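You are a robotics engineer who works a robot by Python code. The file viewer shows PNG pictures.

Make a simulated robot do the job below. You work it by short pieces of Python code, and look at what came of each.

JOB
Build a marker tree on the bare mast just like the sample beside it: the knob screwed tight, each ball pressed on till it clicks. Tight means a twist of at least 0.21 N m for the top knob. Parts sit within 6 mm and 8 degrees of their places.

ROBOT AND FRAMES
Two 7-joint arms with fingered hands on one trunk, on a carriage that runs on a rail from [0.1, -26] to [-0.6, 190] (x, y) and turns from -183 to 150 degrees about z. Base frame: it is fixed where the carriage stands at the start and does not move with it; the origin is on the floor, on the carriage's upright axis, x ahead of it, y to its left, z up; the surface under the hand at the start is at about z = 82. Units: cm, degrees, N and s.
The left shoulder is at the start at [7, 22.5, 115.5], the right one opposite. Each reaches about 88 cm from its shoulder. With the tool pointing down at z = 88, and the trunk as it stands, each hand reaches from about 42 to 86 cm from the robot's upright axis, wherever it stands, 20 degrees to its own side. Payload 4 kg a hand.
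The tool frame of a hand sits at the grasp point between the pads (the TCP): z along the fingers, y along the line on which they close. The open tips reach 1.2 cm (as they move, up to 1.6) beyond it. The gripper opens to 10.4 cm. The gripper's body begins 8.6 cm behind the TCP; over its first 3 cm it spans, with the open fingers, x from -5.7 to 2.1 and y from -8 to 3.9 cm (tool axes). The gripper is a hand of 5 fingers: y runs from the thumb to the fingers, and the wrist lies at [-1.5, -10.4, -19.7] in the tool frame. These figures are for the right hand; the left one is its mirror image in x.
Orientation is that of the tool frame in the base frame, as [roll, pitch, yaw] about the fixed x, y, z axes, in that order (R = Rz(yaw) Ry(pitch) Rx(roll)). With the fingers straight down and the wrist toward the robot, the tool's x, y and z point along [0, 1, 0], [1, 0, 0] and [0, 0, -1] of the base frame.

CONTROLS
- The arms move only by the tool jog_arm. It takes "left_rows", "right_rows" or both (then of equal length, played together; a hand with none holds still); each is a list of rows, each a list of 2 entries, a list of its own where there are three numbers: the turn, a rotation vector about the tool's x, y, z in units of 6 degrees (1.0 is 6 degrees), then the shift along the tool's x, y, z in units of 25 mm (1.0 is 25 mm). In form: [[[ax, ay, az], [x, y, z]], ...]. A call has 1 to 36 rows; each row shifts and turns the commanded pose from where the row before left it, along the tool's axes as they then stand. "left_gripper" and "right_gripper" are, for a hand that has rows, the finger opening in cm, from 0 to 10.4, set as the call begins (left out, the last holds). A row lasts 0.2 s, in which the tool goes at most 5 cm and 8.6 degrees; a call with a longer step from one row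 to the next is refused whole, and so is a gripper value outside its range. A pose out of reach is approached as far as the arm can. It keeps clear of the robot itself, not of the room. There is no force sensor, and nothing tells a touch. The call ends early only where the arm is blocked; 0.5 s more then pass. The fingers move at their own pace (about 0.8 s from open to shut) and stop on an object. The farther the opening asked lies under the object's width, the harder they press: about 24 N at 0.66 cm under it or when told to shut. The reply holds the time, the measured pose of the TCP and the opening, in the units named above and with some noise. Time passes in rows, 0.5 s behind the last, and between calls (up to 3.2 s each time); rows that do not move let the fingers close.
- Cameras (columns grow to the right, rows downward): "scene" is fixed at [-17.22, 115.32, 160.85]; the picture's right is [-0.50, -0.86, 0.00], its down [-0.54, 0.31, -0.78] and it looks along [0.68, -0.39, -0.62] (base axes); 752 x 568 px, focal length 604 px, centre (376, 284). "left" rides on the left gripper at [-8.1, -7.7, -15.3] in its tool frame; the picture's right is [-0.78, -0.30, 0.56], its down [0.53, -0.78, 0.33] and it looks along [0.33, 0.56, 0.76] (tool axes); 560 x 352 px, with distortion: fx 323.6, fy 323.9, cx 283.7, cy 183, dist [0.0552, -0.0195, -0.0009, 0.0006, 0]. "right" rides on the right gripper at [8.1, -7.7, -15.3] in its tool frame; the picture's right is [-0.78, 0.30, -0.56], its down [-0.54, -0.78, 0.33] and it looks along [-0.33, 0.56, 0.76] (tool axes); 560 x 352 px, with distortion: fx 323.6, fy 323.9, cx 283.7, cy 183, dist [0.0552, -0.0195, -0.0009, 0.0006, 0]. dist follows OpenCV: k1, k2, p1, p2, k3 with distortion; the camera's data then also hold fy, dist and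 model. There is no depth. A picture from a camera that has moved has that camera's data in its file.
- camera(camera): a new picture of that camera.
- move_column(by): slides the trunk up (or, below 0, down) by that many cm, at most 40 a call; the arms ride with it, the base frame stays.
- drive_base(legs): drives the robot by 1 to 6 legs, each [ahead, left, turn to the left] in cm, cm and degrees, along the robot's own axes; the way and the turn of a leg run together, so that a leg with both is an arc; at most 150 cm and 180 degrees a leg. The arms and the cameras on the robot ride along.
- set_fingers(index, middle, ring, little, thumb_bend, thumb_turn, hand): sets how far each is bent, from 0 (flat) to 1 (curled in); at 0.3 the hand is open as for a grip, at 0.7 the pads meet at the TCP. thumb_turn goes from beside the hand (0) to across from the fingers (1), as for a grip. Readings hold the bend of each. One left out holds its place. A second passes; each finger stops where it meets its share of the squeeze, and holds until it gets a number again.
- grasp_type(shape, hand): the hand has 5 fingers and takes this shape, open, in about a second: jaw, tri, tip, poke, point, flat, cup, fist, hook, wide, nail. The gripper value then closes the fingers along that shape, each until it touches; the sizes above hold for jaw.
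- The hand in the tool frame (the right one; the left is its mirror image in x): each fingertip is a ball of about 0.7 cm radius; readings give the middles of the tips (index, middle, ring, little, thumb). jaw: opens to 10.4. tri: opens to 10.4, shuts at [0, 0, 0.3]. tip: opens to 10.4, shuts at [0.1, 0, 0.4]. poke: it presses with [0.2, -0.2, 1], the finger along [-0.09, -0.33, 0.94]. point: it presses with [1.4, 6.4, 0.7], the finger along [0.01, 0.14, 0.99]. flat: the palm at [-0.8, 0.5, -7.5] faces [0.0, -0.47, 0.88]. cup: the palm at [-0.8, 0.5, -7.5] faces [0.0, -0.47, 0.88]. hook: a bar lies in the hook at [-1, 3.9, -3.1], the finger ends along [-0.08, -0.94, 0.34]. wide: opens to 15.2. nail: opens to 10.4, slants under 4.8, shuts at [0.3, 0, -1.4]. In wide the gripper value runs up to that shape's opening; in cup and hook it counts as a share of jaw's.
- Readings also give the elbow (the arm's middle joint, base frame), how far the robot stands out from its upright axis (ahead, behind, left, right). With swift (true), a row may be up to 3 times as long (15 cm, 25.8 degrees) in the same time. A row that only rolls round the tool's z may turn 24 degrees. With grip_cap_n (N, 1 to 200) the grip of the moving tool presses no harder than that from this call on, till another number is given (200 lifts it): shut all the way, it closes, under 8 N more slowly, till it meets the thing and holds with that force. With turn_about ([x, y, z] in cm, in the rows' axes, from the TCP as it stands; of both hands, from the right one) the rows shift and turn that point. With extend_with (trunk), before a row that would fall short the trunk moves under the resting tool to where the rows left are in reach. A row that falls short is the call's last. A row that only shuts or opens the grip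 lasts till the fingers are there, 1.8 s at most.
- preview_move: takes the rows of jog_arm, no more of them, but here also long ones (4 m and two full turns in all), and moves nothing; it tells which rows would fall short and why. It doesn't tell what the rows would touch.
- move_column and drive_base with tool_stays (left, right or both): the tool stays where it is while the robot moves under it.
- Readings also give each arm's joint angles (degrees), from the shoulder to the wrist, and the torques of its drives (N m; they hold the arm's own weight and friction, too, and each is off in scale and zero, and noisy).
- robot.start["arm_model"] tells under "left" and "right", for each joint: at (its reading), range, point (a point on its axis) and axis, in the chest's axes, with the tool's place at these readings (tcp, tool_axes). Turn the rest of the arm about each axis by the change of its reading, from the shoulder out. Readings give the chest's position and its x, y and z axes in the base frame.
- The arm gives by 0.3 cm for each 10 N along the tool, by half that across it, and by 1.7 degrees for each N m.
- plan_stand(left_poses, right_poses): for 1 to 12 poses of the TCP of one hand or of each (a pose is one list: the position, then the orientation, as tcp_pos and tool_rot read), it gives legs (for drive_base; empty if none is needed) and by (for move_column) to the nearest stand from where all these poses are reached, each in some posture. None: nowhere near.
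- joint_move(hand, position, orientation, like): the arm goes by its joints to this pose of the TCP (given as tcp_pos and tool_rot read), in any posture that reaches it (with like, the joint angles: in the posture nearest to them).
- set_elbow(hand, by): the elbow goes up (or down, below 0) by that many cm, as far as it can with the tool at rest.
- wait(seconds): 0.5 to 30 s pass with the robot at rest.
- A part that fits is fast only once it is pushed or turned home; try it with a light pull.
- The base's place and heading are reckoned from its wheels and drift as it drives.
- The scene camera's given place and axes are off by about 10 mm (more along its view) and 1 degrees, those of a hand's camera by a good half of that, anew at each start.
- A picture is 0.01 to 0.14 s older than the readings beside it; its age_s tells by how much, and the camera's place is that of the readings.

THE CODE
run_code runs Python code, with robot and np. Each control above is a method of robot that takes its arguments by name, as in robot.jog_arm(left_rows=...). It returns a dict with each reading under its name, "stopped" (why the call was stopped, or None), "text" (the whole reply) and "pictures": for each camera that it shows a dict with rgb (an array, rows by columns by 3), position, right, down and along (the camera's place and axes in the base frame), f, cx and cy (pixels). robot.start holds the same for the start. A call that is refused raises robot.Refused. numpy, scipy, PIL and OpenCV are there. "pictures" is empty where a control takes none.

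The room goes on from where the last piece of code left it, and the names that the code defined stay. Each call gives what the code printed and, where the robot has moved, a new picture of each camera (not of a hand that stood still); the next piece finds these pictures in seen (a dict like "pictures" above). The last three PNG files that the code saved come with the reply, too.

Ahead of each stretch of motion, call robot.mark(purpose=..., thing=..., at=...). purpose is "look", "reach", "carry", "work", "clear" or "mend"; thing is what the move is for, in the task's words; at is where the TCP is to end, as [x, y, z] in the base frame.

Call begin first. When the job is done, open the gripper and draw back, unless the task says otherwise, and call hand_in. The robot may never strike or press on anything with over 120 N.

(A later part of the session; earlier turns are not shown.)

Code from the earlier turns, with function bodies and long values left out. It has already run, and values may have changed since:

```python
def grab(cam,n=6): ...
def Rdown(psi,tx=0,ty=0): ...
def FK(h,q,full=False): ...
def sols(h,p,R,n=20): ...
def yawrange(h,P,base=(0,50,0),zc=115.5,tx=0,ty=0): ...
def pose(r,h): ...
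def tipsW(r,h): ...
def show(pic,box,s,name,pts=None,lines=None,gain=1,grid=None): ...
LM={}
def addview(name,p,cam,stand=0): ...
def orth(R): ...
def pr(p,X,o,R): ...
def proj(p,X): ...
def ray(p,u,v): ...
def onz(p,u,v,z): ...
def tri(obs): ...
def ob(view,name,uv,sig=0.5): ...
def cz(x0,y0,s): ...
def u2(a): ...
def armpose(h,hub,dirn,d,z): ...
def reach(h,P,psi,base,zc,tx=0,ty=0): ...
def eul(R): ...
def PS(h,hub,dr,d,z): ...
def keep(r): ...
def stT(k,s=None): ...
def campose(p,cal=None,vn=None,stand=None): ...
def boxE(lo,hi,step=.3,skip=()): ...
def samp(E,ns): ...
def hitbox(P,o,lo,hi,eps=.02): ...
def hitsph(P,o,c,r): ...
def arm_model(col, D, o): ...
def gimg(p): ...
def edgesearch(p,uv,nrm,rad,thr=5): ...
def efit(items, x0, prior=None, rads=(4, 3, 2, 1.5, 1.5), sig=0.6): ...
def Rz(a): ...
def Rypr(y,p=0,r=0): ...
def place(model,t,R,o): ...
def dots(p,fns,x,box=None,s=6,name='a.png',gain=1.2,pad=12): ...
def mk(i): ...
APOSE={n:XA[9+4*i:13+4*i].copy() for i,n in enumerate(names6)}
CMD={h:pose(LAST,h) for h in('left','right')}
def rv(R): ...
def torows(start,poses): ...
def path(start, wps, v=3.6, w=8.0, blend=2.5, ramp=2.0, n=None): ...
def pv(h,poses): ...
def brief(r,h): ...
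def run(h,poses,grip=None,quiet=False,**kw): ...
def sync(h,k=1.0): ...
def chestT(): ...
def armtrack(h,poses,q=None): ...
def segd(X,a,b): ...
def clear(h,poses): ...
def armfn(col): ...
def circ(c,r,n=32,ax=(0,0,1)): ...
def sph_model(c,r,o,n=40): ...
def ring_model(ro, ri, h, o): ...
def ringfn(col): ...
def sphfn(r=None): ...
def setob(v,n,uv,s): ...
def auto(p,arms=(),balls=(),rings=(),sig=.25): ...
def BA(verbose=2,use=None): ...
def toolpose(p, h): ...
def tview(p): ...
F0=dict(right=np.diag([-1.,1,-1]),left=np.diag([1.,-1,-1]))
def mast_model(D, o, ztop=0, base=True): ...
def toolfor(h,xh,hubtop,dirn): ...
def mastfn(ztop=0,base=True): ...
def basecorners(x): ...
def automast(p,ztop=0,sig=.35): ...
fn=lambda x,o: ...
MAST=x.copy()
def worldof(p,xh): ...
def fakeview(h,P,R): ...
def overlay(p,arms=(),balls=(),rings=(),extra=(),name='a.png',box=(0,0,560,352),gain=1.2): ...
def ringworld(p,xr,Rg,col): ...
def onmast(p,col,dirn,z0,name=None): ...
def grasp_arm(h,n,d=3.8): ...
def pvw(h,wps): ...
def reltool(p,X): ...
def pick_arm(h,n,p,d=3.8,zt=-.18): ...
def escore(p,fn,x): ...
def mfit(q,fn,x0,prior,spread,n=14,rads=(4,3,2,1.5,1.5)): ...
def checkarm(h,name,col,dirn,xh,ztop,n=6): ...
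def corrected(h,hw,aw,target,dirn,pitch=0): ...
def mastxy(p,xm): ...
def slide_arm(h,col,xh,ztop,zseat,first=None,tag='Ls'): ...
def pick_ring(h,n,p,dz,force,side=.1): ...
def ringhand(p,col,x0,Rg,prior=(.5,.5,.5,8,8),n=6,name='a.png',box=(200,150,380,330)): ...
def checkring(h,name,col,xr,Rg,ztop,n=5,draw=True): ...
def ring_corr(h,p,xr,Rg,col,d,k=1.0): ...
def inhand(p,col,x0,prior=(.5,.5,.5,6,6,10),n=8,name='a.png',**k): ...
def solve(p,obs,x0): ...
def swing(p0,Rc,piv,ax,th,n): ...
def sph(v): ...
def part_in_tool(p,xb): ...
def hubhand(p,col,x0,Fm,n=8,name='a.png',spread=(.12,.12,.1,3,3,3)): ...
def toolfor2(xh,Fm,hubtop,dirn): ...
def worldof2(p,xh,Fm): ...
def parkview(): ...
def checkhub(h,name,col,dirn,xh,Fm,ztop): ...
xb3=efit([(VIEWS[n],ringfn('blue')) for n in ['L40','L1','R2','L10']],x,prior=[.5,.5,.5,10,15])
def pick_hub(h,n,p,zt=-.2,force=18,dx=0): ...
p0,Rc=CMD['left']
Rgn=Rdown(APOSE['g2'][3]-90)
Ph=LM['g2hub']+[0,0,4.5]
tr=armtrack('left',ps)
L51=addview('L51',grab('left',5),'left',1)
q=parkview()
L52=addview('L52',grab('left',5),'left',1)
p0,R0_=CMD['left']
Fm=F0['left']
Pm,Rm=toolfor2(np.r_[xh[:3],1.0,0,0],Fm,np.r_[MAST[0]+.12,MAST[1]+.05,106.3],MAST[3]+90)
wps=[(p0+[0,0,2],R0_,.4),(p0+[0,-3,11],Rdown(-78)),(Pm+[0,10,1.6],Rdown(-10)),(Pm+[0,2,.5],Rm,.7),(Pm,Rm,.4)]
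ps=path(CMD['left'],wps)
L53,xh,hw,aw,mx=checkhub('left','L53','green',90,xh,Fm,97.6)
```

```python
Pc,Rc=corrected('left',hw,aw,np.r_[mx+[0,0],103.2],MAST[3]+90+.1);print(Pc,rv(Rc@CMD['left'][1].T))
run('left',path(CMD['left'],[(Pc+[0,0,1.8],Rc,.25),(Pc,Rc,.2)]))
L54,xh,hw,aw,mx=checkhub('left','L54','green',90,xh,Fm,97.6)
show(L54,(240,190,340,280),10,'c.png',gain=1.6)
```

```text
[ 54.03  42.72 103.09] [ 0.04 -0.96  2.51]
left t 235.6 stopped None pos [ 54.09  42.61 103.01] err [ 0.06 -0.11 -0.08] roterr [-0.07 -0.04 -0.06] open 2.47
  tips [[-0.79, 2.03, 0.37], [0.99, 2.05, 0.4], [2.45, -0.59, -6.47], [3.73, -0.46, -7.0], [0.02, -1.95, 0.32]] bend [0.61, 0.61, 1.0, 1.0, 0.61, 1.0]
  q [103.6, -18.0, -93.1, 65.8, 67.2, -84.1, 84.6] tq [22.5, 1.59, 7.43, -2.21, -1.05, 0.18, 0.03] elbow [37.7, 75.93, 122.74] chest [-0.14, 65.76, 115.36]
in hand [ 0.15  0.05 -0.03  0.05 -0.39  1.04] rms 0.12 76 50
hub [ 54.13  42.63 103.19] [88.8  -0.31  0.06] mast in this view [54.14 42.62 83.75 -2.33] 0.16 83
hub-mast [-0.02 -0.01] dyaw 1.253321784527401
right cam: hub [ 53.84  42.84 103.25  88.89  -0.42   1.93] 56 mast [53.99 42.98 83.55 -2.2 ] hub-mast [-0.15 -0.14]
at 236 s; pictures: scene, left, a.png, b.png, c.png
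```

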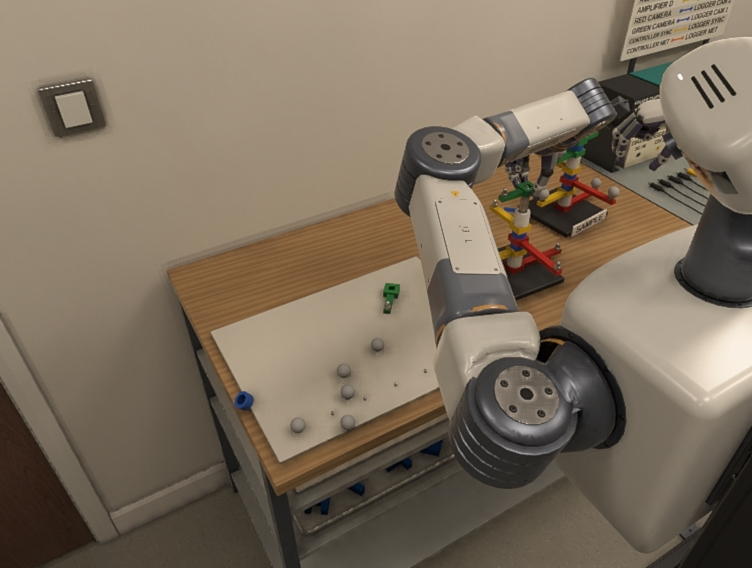

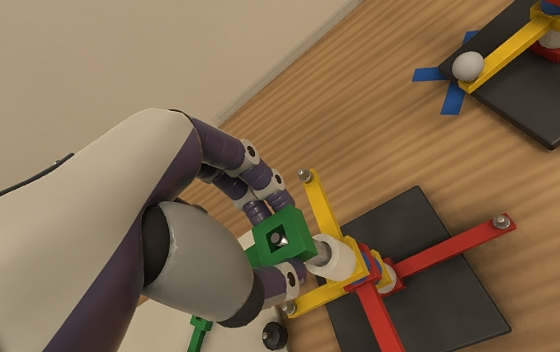

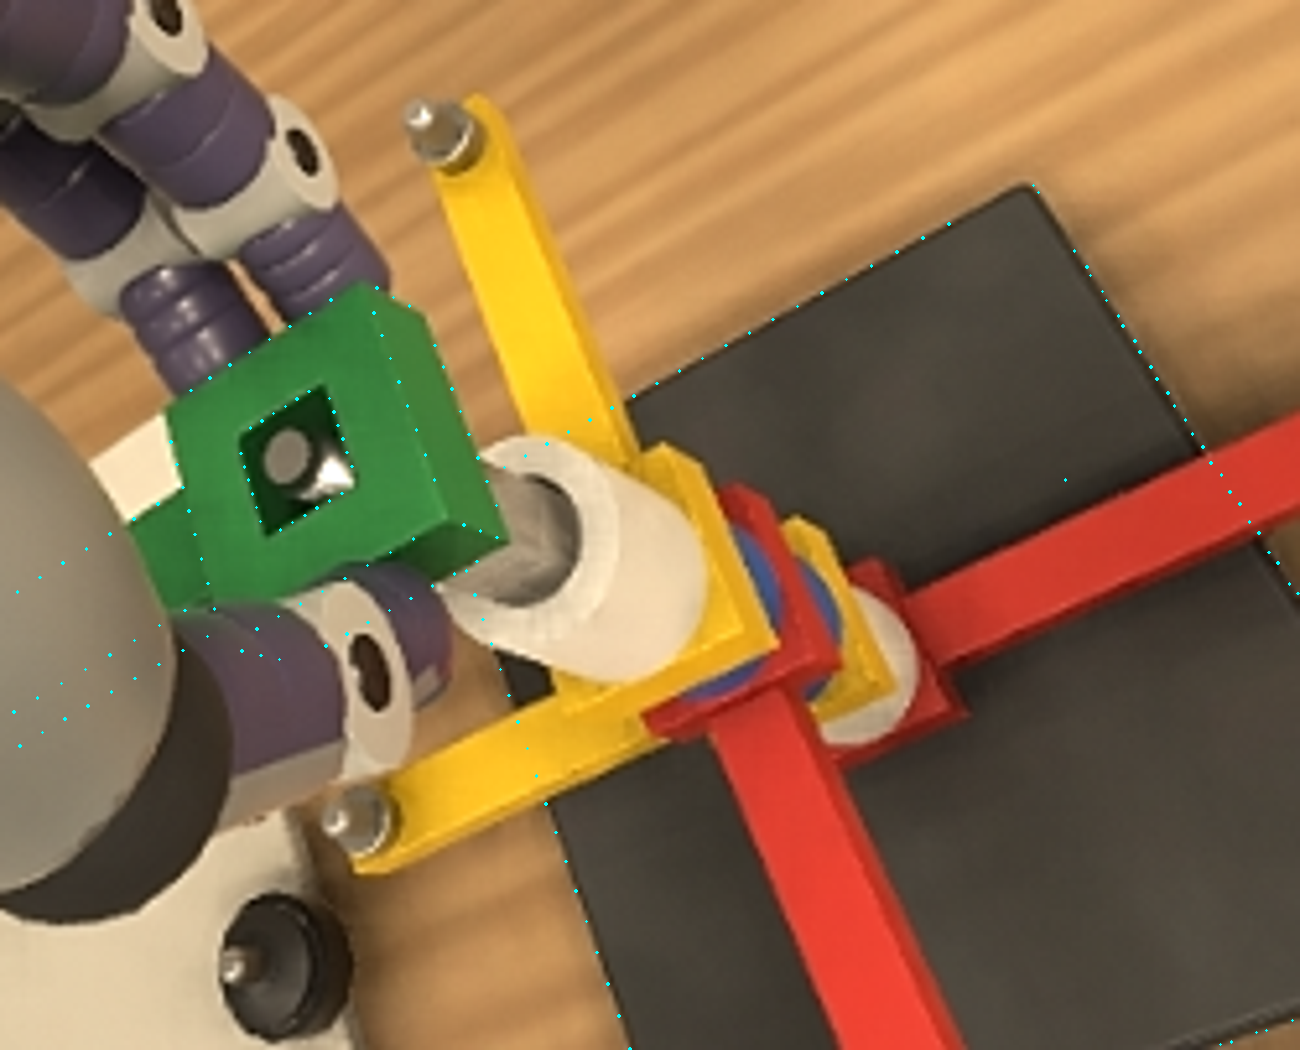

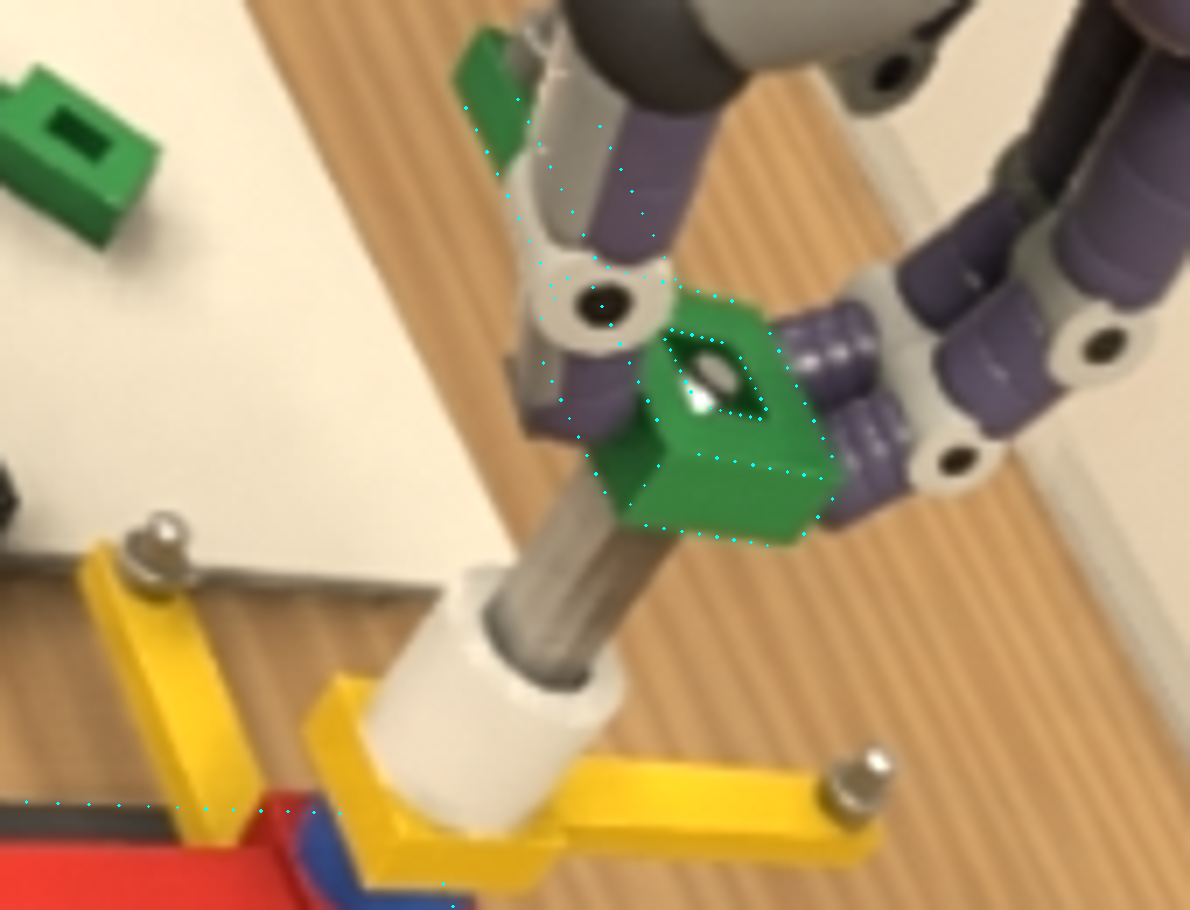

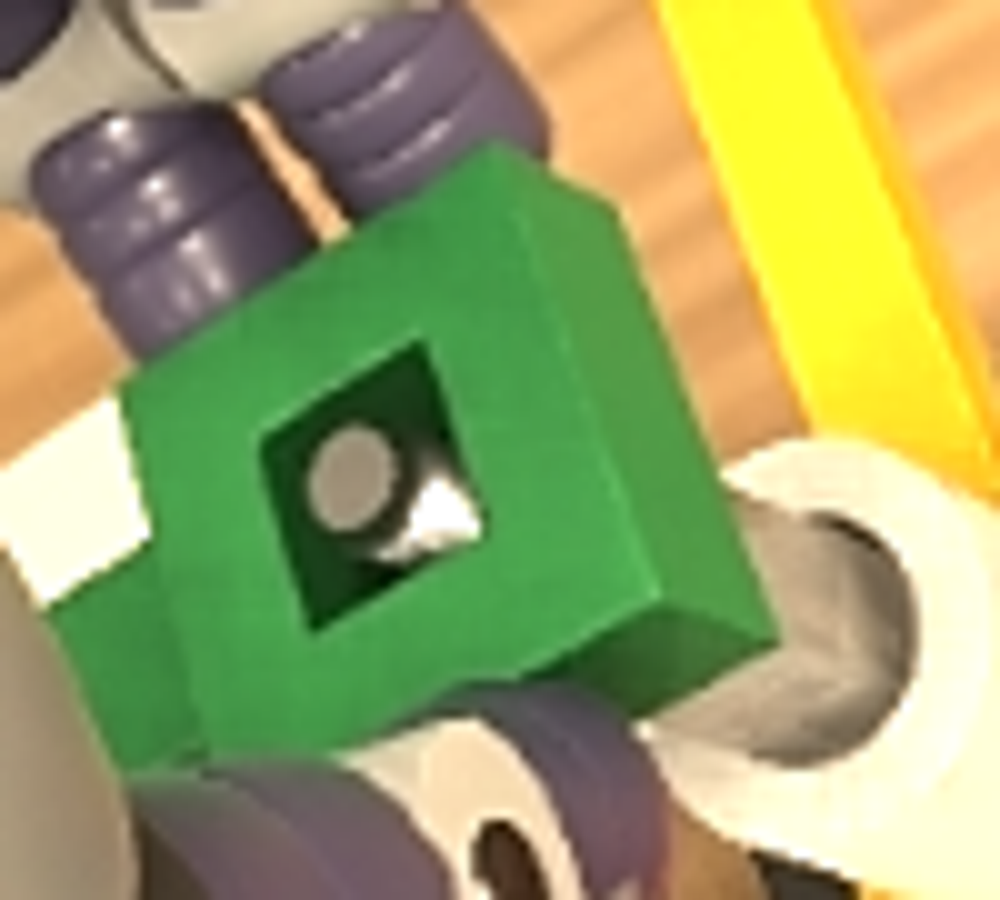

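```python
p0,Rc=CMD['left'];Rc=Rz(-1.1)@Rc
run('left',path(CMD['left'],[(p0+[.05,.1,-.5],Rc,.13),(p0+[.05,.1,-2.6],Rc,.13)]))
L55=addview('L55',grab('left',5),'left',1);xh=hubhand(L55,'green',xh,Fm);print(worldof2(L55,xh,Fm))
q=parkview();show(q,(100,0,360,200),4,'b.png',gain=1.3)
```

```text
left t 237.5 stopped None pos [ 54.19  42.7  100.41] err [ 0.11 -0.12 -0.08] roterr [-0.17  0.07 -0.16] open 2.5
  tips [[-0.79, 2.03, 0.37], [0.99, 2.05, 0.4], [2.45, -0.59, -6.47], [3.73, -0.46, -7.0], [0.02, -1.95, 0.32]] bend [0.61, 0.61, 1.0, 1.0, 0.62, 1.0]
  q [98.7, -17.3, -92.1, 67.3, 61.8, -84.2, 84.4] tq [22.5, 0.84, 7.58, -0.73, -0.73, 0.29, 0.09] elbow [38.32, 76.21, 120.13] chest [-0.21, 65.75, 115.47]
in hand [ 0.16  0.05 -0.03 -0.24  0.32  0.26] rms 0.17 70 38
(array([ 54.27,  42.81, 100.44]), array([87.36,  0.38, -0.85]))
at 238 s; pictures: scene, left, a.png, b.png
```

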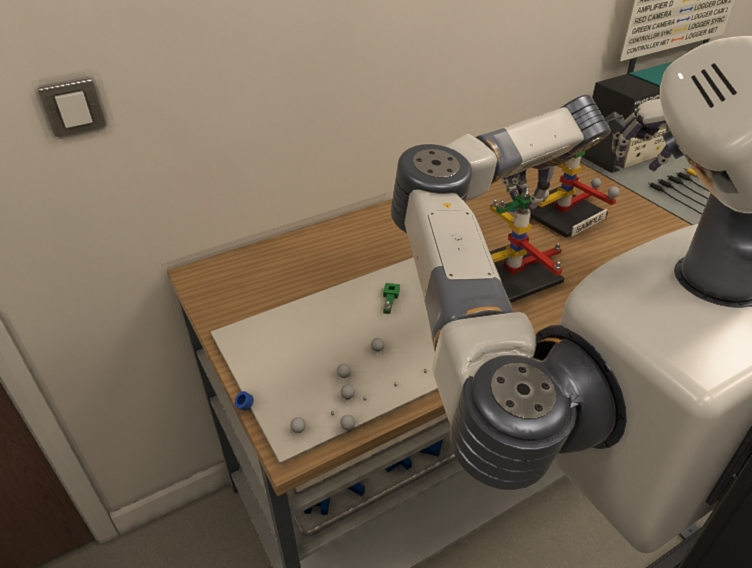

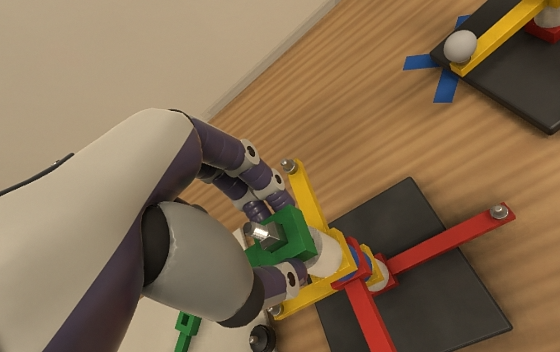

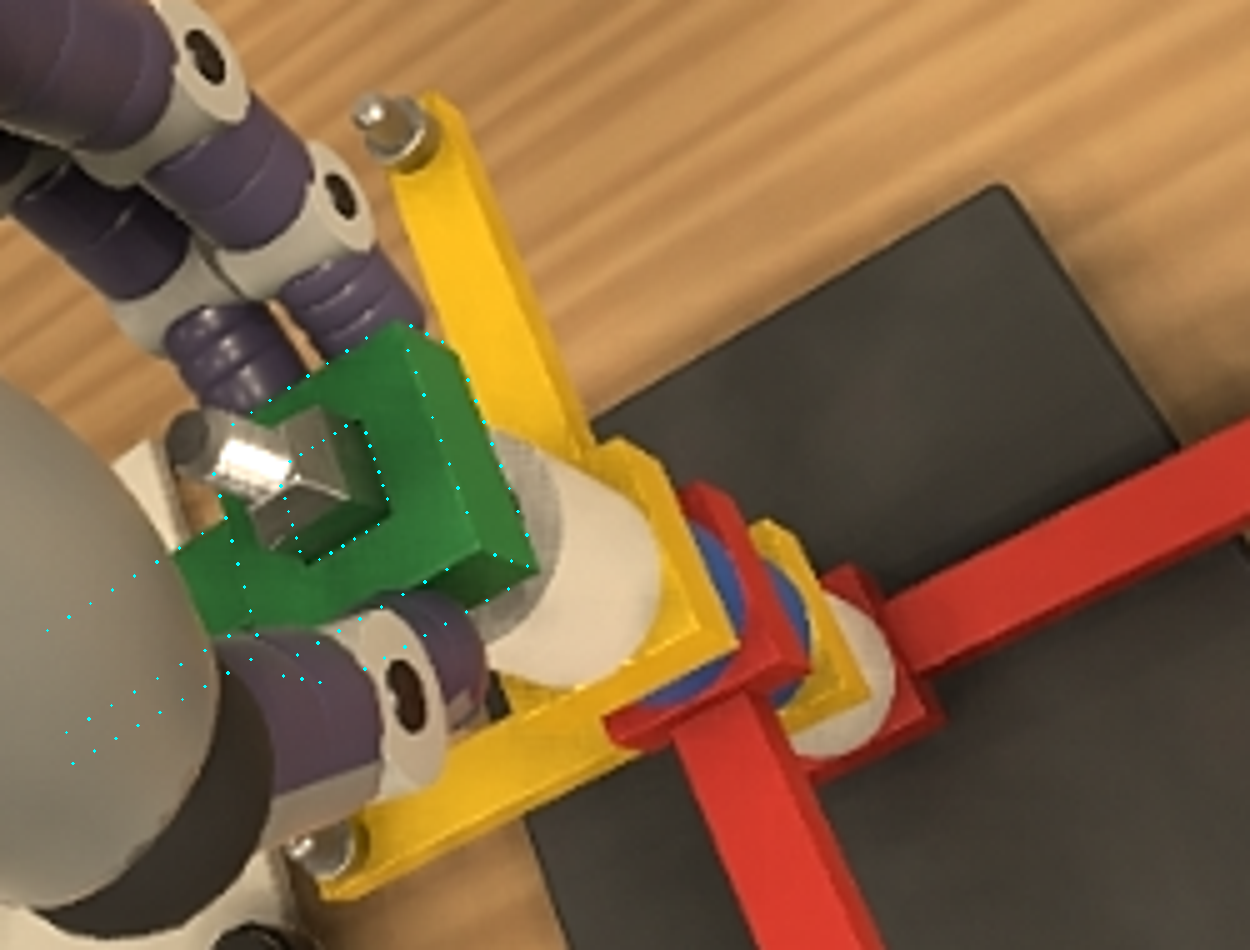

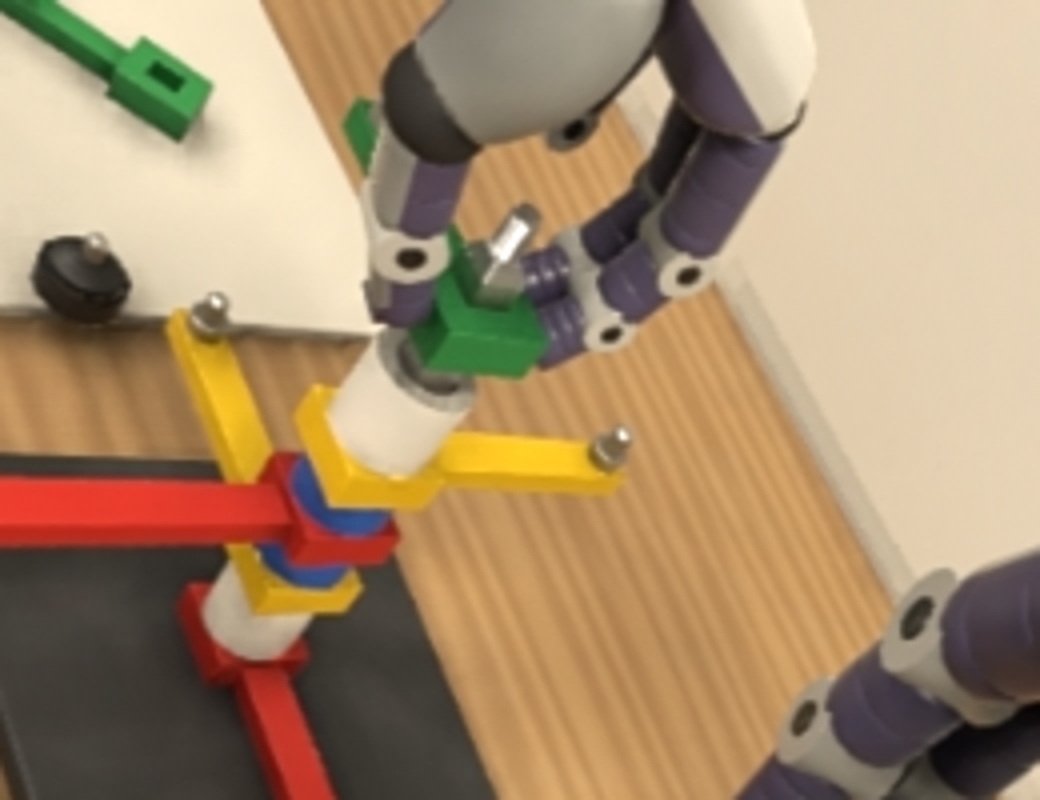

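```python
p0,Rc=CMD['left']
run('left',path(CMD['left'],[(np.r_[p0[:2],98.9],Rc,.17)]))
q=parkview();xg=onmast(q,'green',90,98.95)
assert abs(xg[0]-98.95)<.35
p0,Rc=CMD['left']
LM['b3']=xb3[:3].copy();axb=Rypr(0,*xb3[3:5])[:,2];print(axb)
Rb3=Rdown(0,-2,-32)
Ph=LM['b3']+4.5*axb
wps=[(p0+[0,0,7],Rc,.6),(p0+[0,9,8.5],Rdown(-2,0,-4)),(Ph+[0,-8,9],Rb3),(Ph+2.5*axb,Rb3,.8),(Ph,Rb3,.5)]
ps=path(CMD['left'],wps);print(len(ps));clear('left',ps)
pvw('left',wps+[(Ph-4.6*axb,Rb3)])
tr=armtrack('left',ps)
for t in tr[::4]:print(np.round(t[0]),t[1],np.round(t[2][3],1))
show(q,(100,0,360,200),4,'b.png',gain=1.3)
```

```text
left t 238.9 stopped None pos [54.11 42.72 98.82] err [ 0.03 -0.1  -0.08] roterr [-0.17  0.07 -0.16] open 2.5
  tips [[-0.79, 2.03, 0.37], [0.99, 2.05, 0.4], [2.45, -0.59, -6.47], [3.73, -0.46, -7.0], [0.13, -1.95, 0.3]] bend [0.61, 0.61, 1.0, 1.0, 0.62, 1.0]
  q [97.2, -17.3, -93.2, 67.8, 60.5, -83.5, 85.5] tq [21.41, -0.18, 7.55, -0.66, -0.11, 0.13, 0.05] elbow [38.46, 76.3, 119.33] chest [-0.18, 65.76, 115.47]
hub top z, yaw, pitch [98.87 -0.14  0.4  -0.    0.19] 0.16 77
[-0.    0.55  0.84]
27
arm axis clearance {'mast': np.float64(19.3), 's_top': np.float64(37.6), 's_gL': np.float64(36.0)} allok True q end [ 72.  90. -93. 102. 122. -27.  -2.] elbow [  8.46 122.28 114.77]
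every row is in reach
left fingertips at the last pose, as now bent (base frame): [[51.4, 102.9, 83.9], [51.4, 104.4, 82.9], [48.6, 109.3, 87.9], [48.6, 110.6, 87.7], [47.5, 103.6, 83.4]]
[ 98. -17. -93.  68.  61. -84.  85.] True [ 38.4  76.4 119.7]
[103. -12. -87.  72.  65. -88.  83.] True [ 38.7  79.1 123.1]
[100.  15. -85. 102.  64. -85.  88.] True [ 39.6  95.4 121.4]
[ 93.  44. -83. 121.  62. -74.  85.] True [ 32.4 110.7 116.9]
[ 85.  73. -82. 126.  69. -53.  68.] True [ 18.5 120.2 114.6]
[ 78.  91. -85. 115.  98. -35.  29.] True [  8.3 122.3 115.3]
[ 73.  91. -92. 102. 122. -30.  -2.] True [  7.9 122.3 115. ]
at 239 s; pictures: scene, left, b.png
```

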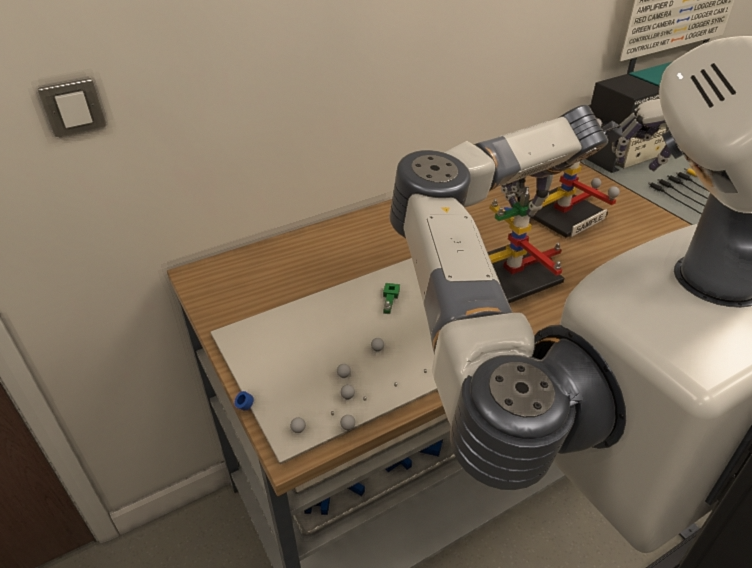

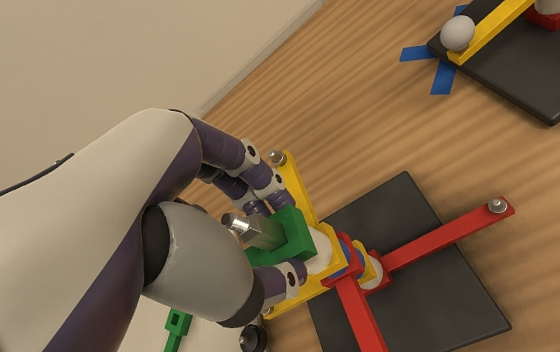

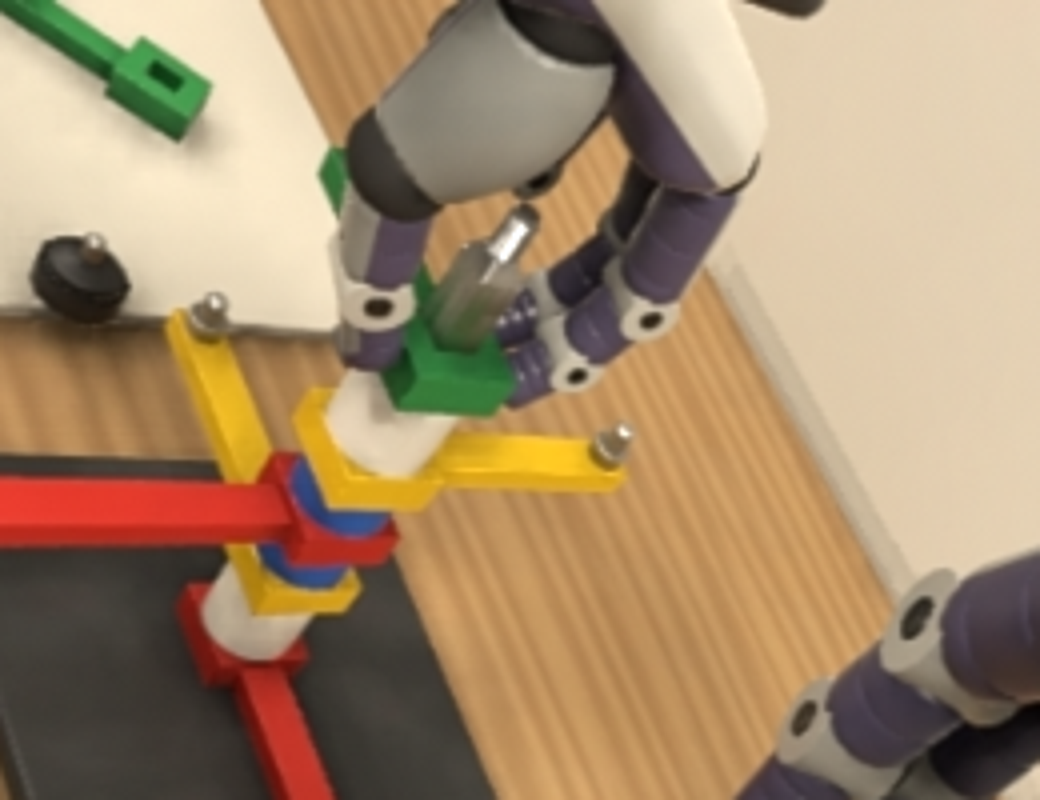

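```python
robot.mark(purpose='clear',thing='first green arm',at=list(np.round(p0+[0,0,7],1)))
run('left',[CMD['left']],grip=4.4,quiet=True)
robot.mark(purpose='reach',thing='third blue spacer',at=list(np.round(LM['b3'],1)))
run('left',ps)
L56=addview('L56',grab('left',5),'left',1)
x=efit([(L56,ringfn('blue'))],xb3,prior=[.4,.4,.4,3,3]);print(x,efit.rms,efit.n)
dots(L56,[ringfn('blue')],x,box=(200,150,400,330),name='a.png')
print(reltool(L56,x[:3])[0],reltool(L56,xb3[:3])[0])
```

```text
left t 246.2 stopped None pos [ 49.35 106.11  87.46] err [ 0.14 -0.24 -0.28] roterr [-0.1  0.  -0.2] open 4.46
  tips [[-0.79, 2.89, 0.45], [0.79, 2.88, 0.43], [2.53, -0.67, -5.63], [3.56, -0.79, -6.22], [0.0, -2.97, 0.35]] bend [0.53, 0.53, 0.95, 0.96, 0.52, 1.0]
  q [67.3, 89.9, -88.4, 101.7, 121.6, -27.2, -2.3] tq [10.23, 4.44, 8.77, -0.31, 0.2, 1.06, 0.07] elbow [8.74, 121.91, 114.5] chest [-0.18, 65.82, 115.35]
[ 49.26 103.79  83.95   0.14 -33.39] 0.15935560741241517 99
[ 0.04 -0.2   4.27] [ 0.12 -0.24  4.2 ]
at 246 s; pictures: scene, left, a.png
```

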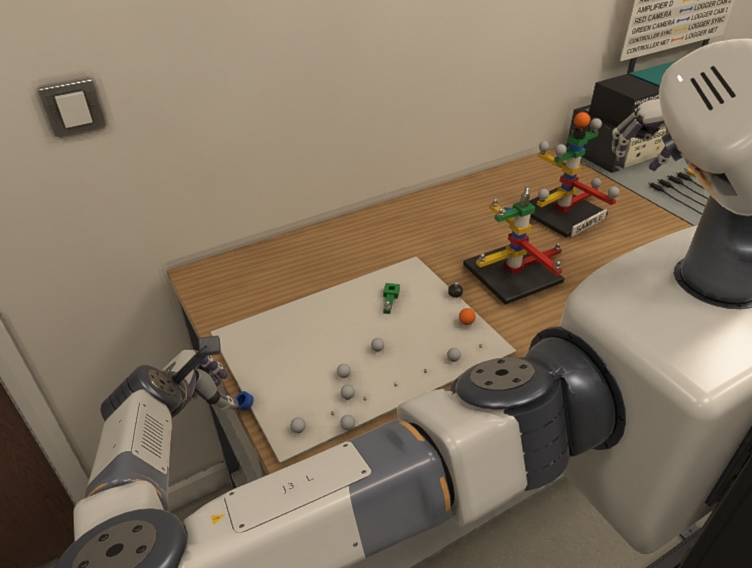

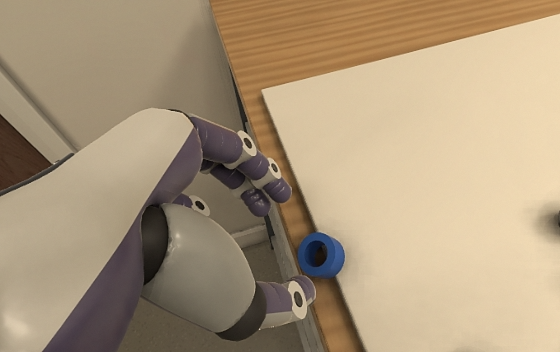

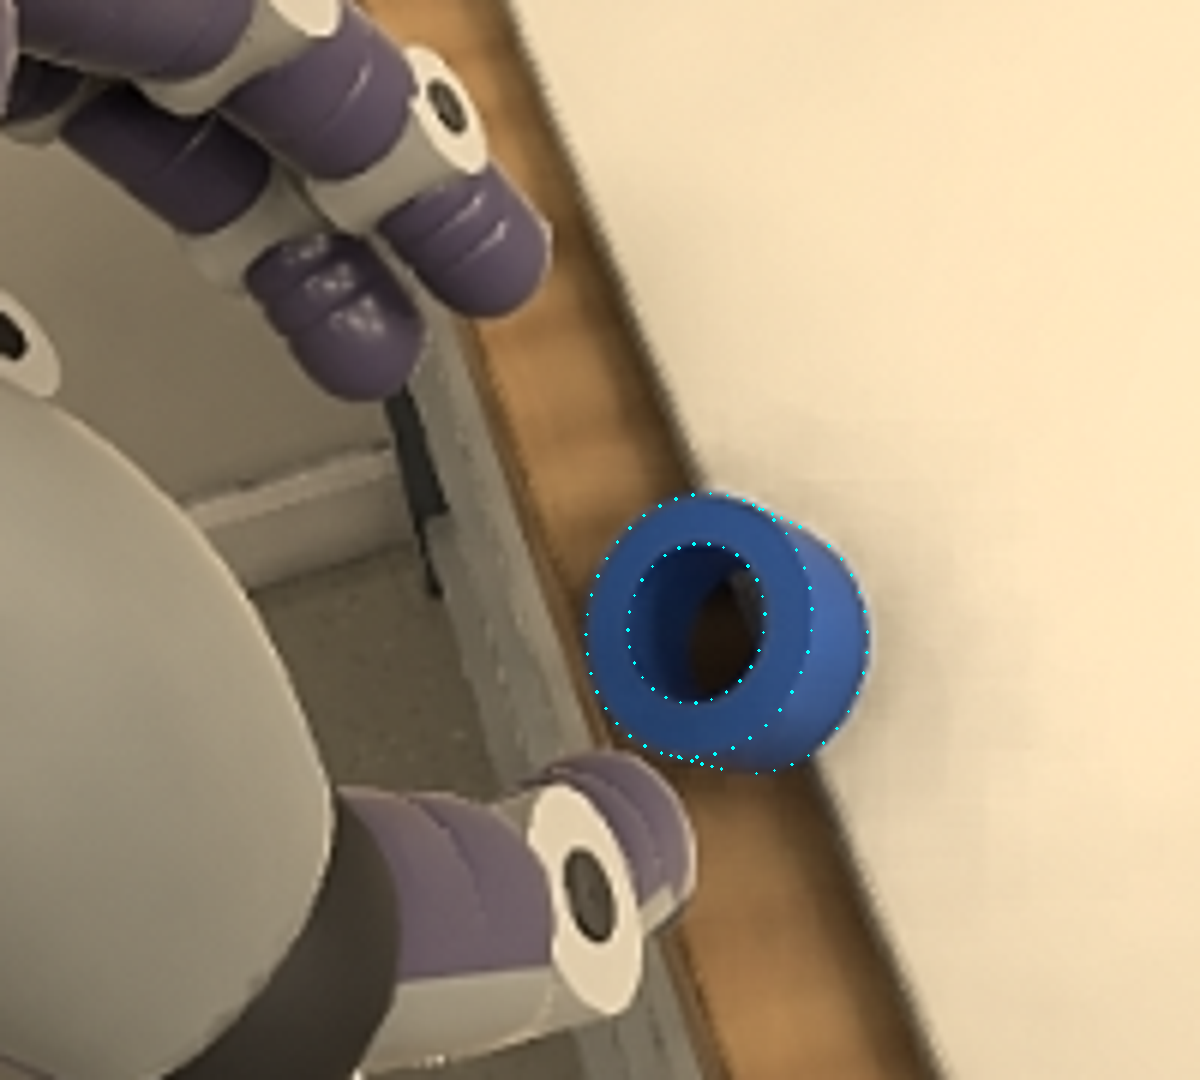

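```python
p0,Rc=CMD['left']
Pg=p0+Rc@np.array([.08,-.2,4.27])
run('left',path(CMD['left'],[(Pg-Rc@[0,0,1.8],Rc,.45),(Pg,Rc,.2)]))
L57=addview('L57',grab('left',3),'left',1)
Rg=Rc.T@Rypr(0,*xb3[3:5])
xr=ringhand(L57,'blue',np.r_[0,0,0,0,0],Rg,name=None)
assert np.abs(xr[:2]).max()<.3 and abs(xr[2])<.3
run('left',[CMD['left']],grip=0,grip_cap_n=10)
L58=addview('L58',grab('left',5),'left',1)
xr=ringhand(L58,'blue',xr,Rg)
print(ringworld(L58,xr,Rg,'blue'))
```

```text
left t 248.0 stopped None pos [ 49.36 103.97  83.88] err [ 0.2  -0.18 -0.19] roterr [-0.1  0.  -0.2] open 4.46
  tips [[-0.79, 2.89, 0.45], [0.79, 2.88, 0.43], [2.53, -0.67, -5.63], [3.56, -0.79, -6.22], [0.0, -2.97, 0.35]] bend [0.53, 0.53, 0.95, 0.96, 0.52, 1.0]
  q [63.9, 86.9, -90.5, 102.3, 119.4, -20.7, -1.2] tq [10.86, 4.55, 8.54, -0.1, 0.11, 1.08, 0.05] elbow [9.79, 122.22, 113.64] chest [-0.19, 65.82, 115.35]
ring in hand [-0.08 -0.05  0.04  0.51 -0.64] sd [0.04 0.04 0.07 0.81 0.75] rms 0.15 100 70 offset [-0.05 -0.08 -0.04]
left t 250.0 stopped None pos [ 49.35 103.96  83.88] err [ 0.19 -0.19 -0.19] roterr [-0.1  0.  -0.2] open 2.01
  tips [[-0.91, 1.46, 0.38], [0.83, 1.42, 0.4], [2.49, -0.63, -6.08], [3.56, -0.79, -6.72], [0.02, -2.16, 0.31]] bend [0.63, 0.64, 0.99, 1.0, 0.6, 1.0]
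  q [63.9, 86.9, -90.5, 102.3, 119.4, -20.7, -1.2] tq [11.1, 4.83, 8.76, -0.26, 0.2, 0.92, 0.02] elbow [9.79, 122.22, 113.64] chest [-0.19, 65.81, 115.35]
ring in hand [-0.07 -0.28 -0.08  1.71  1.66] sd [0.04 0.04 0.09 1.04 0.71] rms 0.14 89 55 offset [-0.28 -0.07  0.07]
(array([ 48.95, 103.87,  84.06]), array([ 48.91, 103.18,  82.94]), array([0.03, 0.52, 0.85]))
at 250 s; pictures: scene, left, a.png
```

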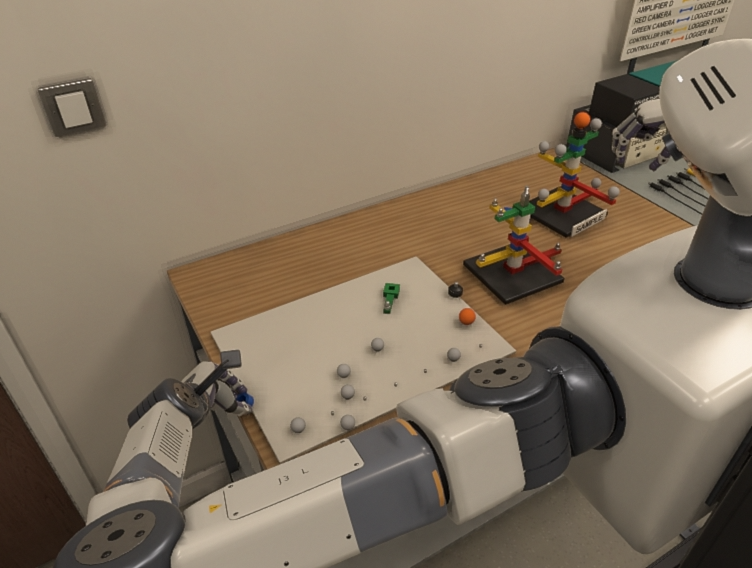

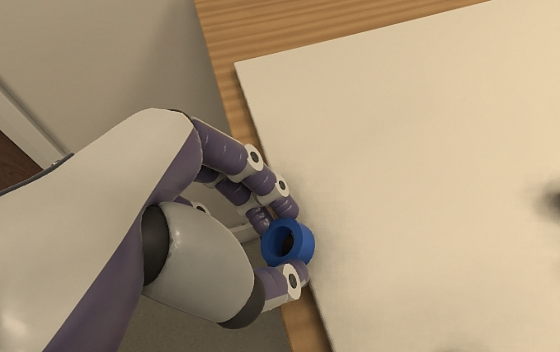

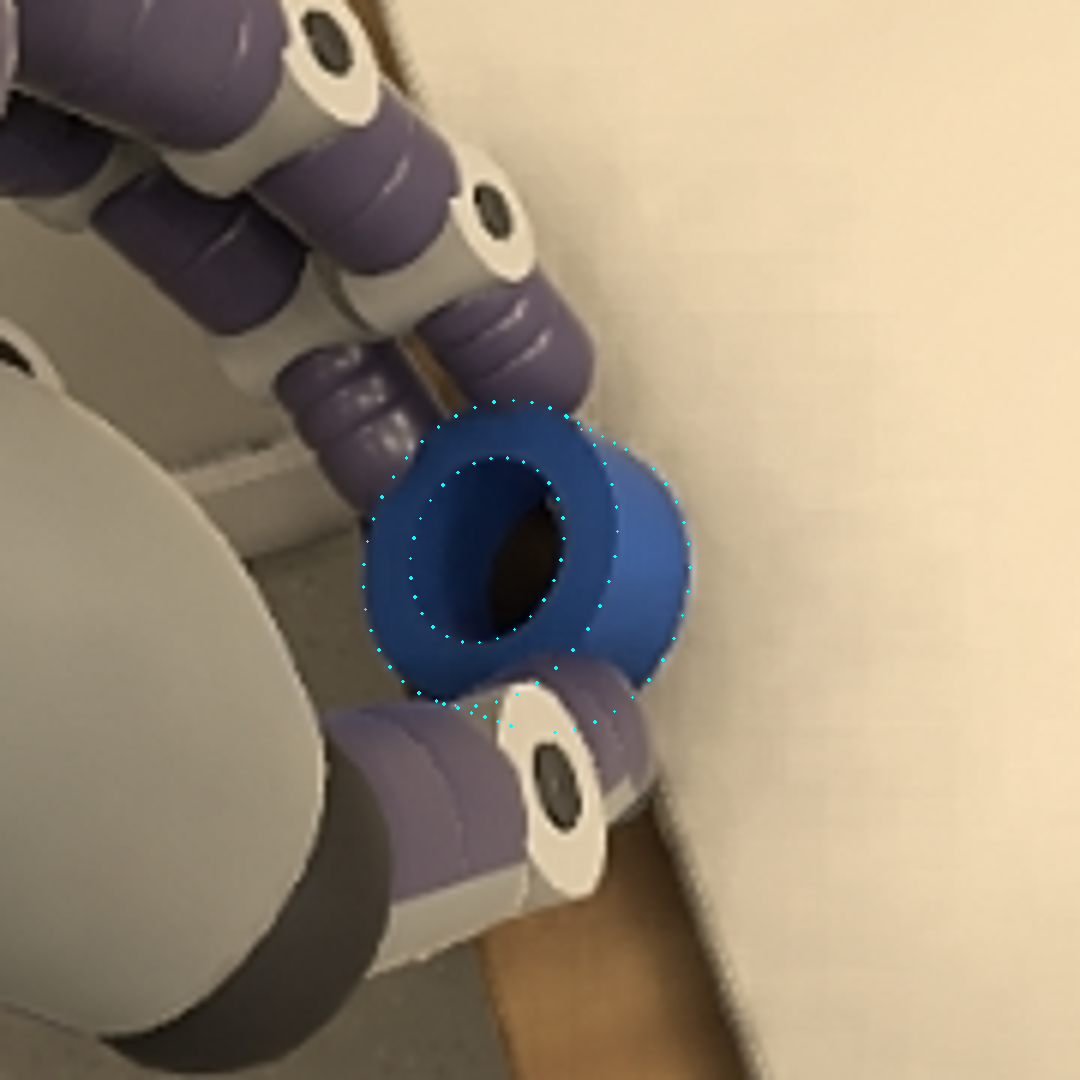

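```python
robot.mark(purpose='carry',thing='third blue spacer',at=[54.2,42.9,100.4])
p0,R0_=CMD['left']
Rm=Rz(-25)@Rg.T
off=Rm@xr[:3];print(off,Rm[:,2])
Pm=np.r_[MAST[:2]-off[:2]+[0.0,0],105.9]
wps=[(p0+[0,.3,2.5],R0_,.45),(p0+[.5,-4,12],R0_),(Pm+[-1,10,1.6],Rm),(Pm+[0,2,.5],Rm,.7),(Pm,Rm,.4)]
ps=path(CMD['left'],wps);clear('left',ps)
run('left',ps)
L59,xr,top,d=checkring('left','L59','blue',xr,Rg,99.0)
q=parkview();show(q,(100,0,360,200),4,'b.png',gain=1.3)
```

```text
[-0.28  0.05  0.07] [ 0.04  0.   -1.  ]
arm axis clearance {'mast': np.float64(24.8), 's_top': np.float64(42.2), 's_gL': np.float64(41.0)} allok True q end [100. -11. -84.  71.  64. -77.  60.] elbow [ 39.24  79.85 121.19]
left t 255.4 stopped None pos [ 54.37  42.74 105.82] err [-0.05 -0.09 -0.08] roterr [-0.15  0.26 -0.27] open 2.01
  tips [[-0.91, 1.46, 0.38], [0.83, 1.42, 0.4], [2.52, -0.37, -6.59], [3.69, -0.46, -7.07], [0.01, -1.99, 0.37]] bend [0.64, 0.64, 1.0, 1.0, 0.6, 1.0]
  q [102.8, -10.8, -87.6, 71.6, 68.1, -74.3, 61.1] tq [23.4, 2.14, 8.18, -1.42, -0.97, 0.68, 0.09] elbow [39.03, 80.09, 122.49] chest [-0.19, 65.83, 115.3]
ring in hand [-0.09 -0.28 -0.11  1.95  1.92] sd [0.04 0.04 0.08 1.02 0.75] rms 0.16 90 66 offset [-0.28 -0.09  0.1 ]
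ring top [ 53.98  42.64 105.95] bot [ 53.96  42.69 104.64] mast in this view [54.09 42.57 83.56 -2.29] 0.13 65
needed shift [ 0.12 -0.1 ]
at 255 s; pictures: scene, left, a.png, b.png
```

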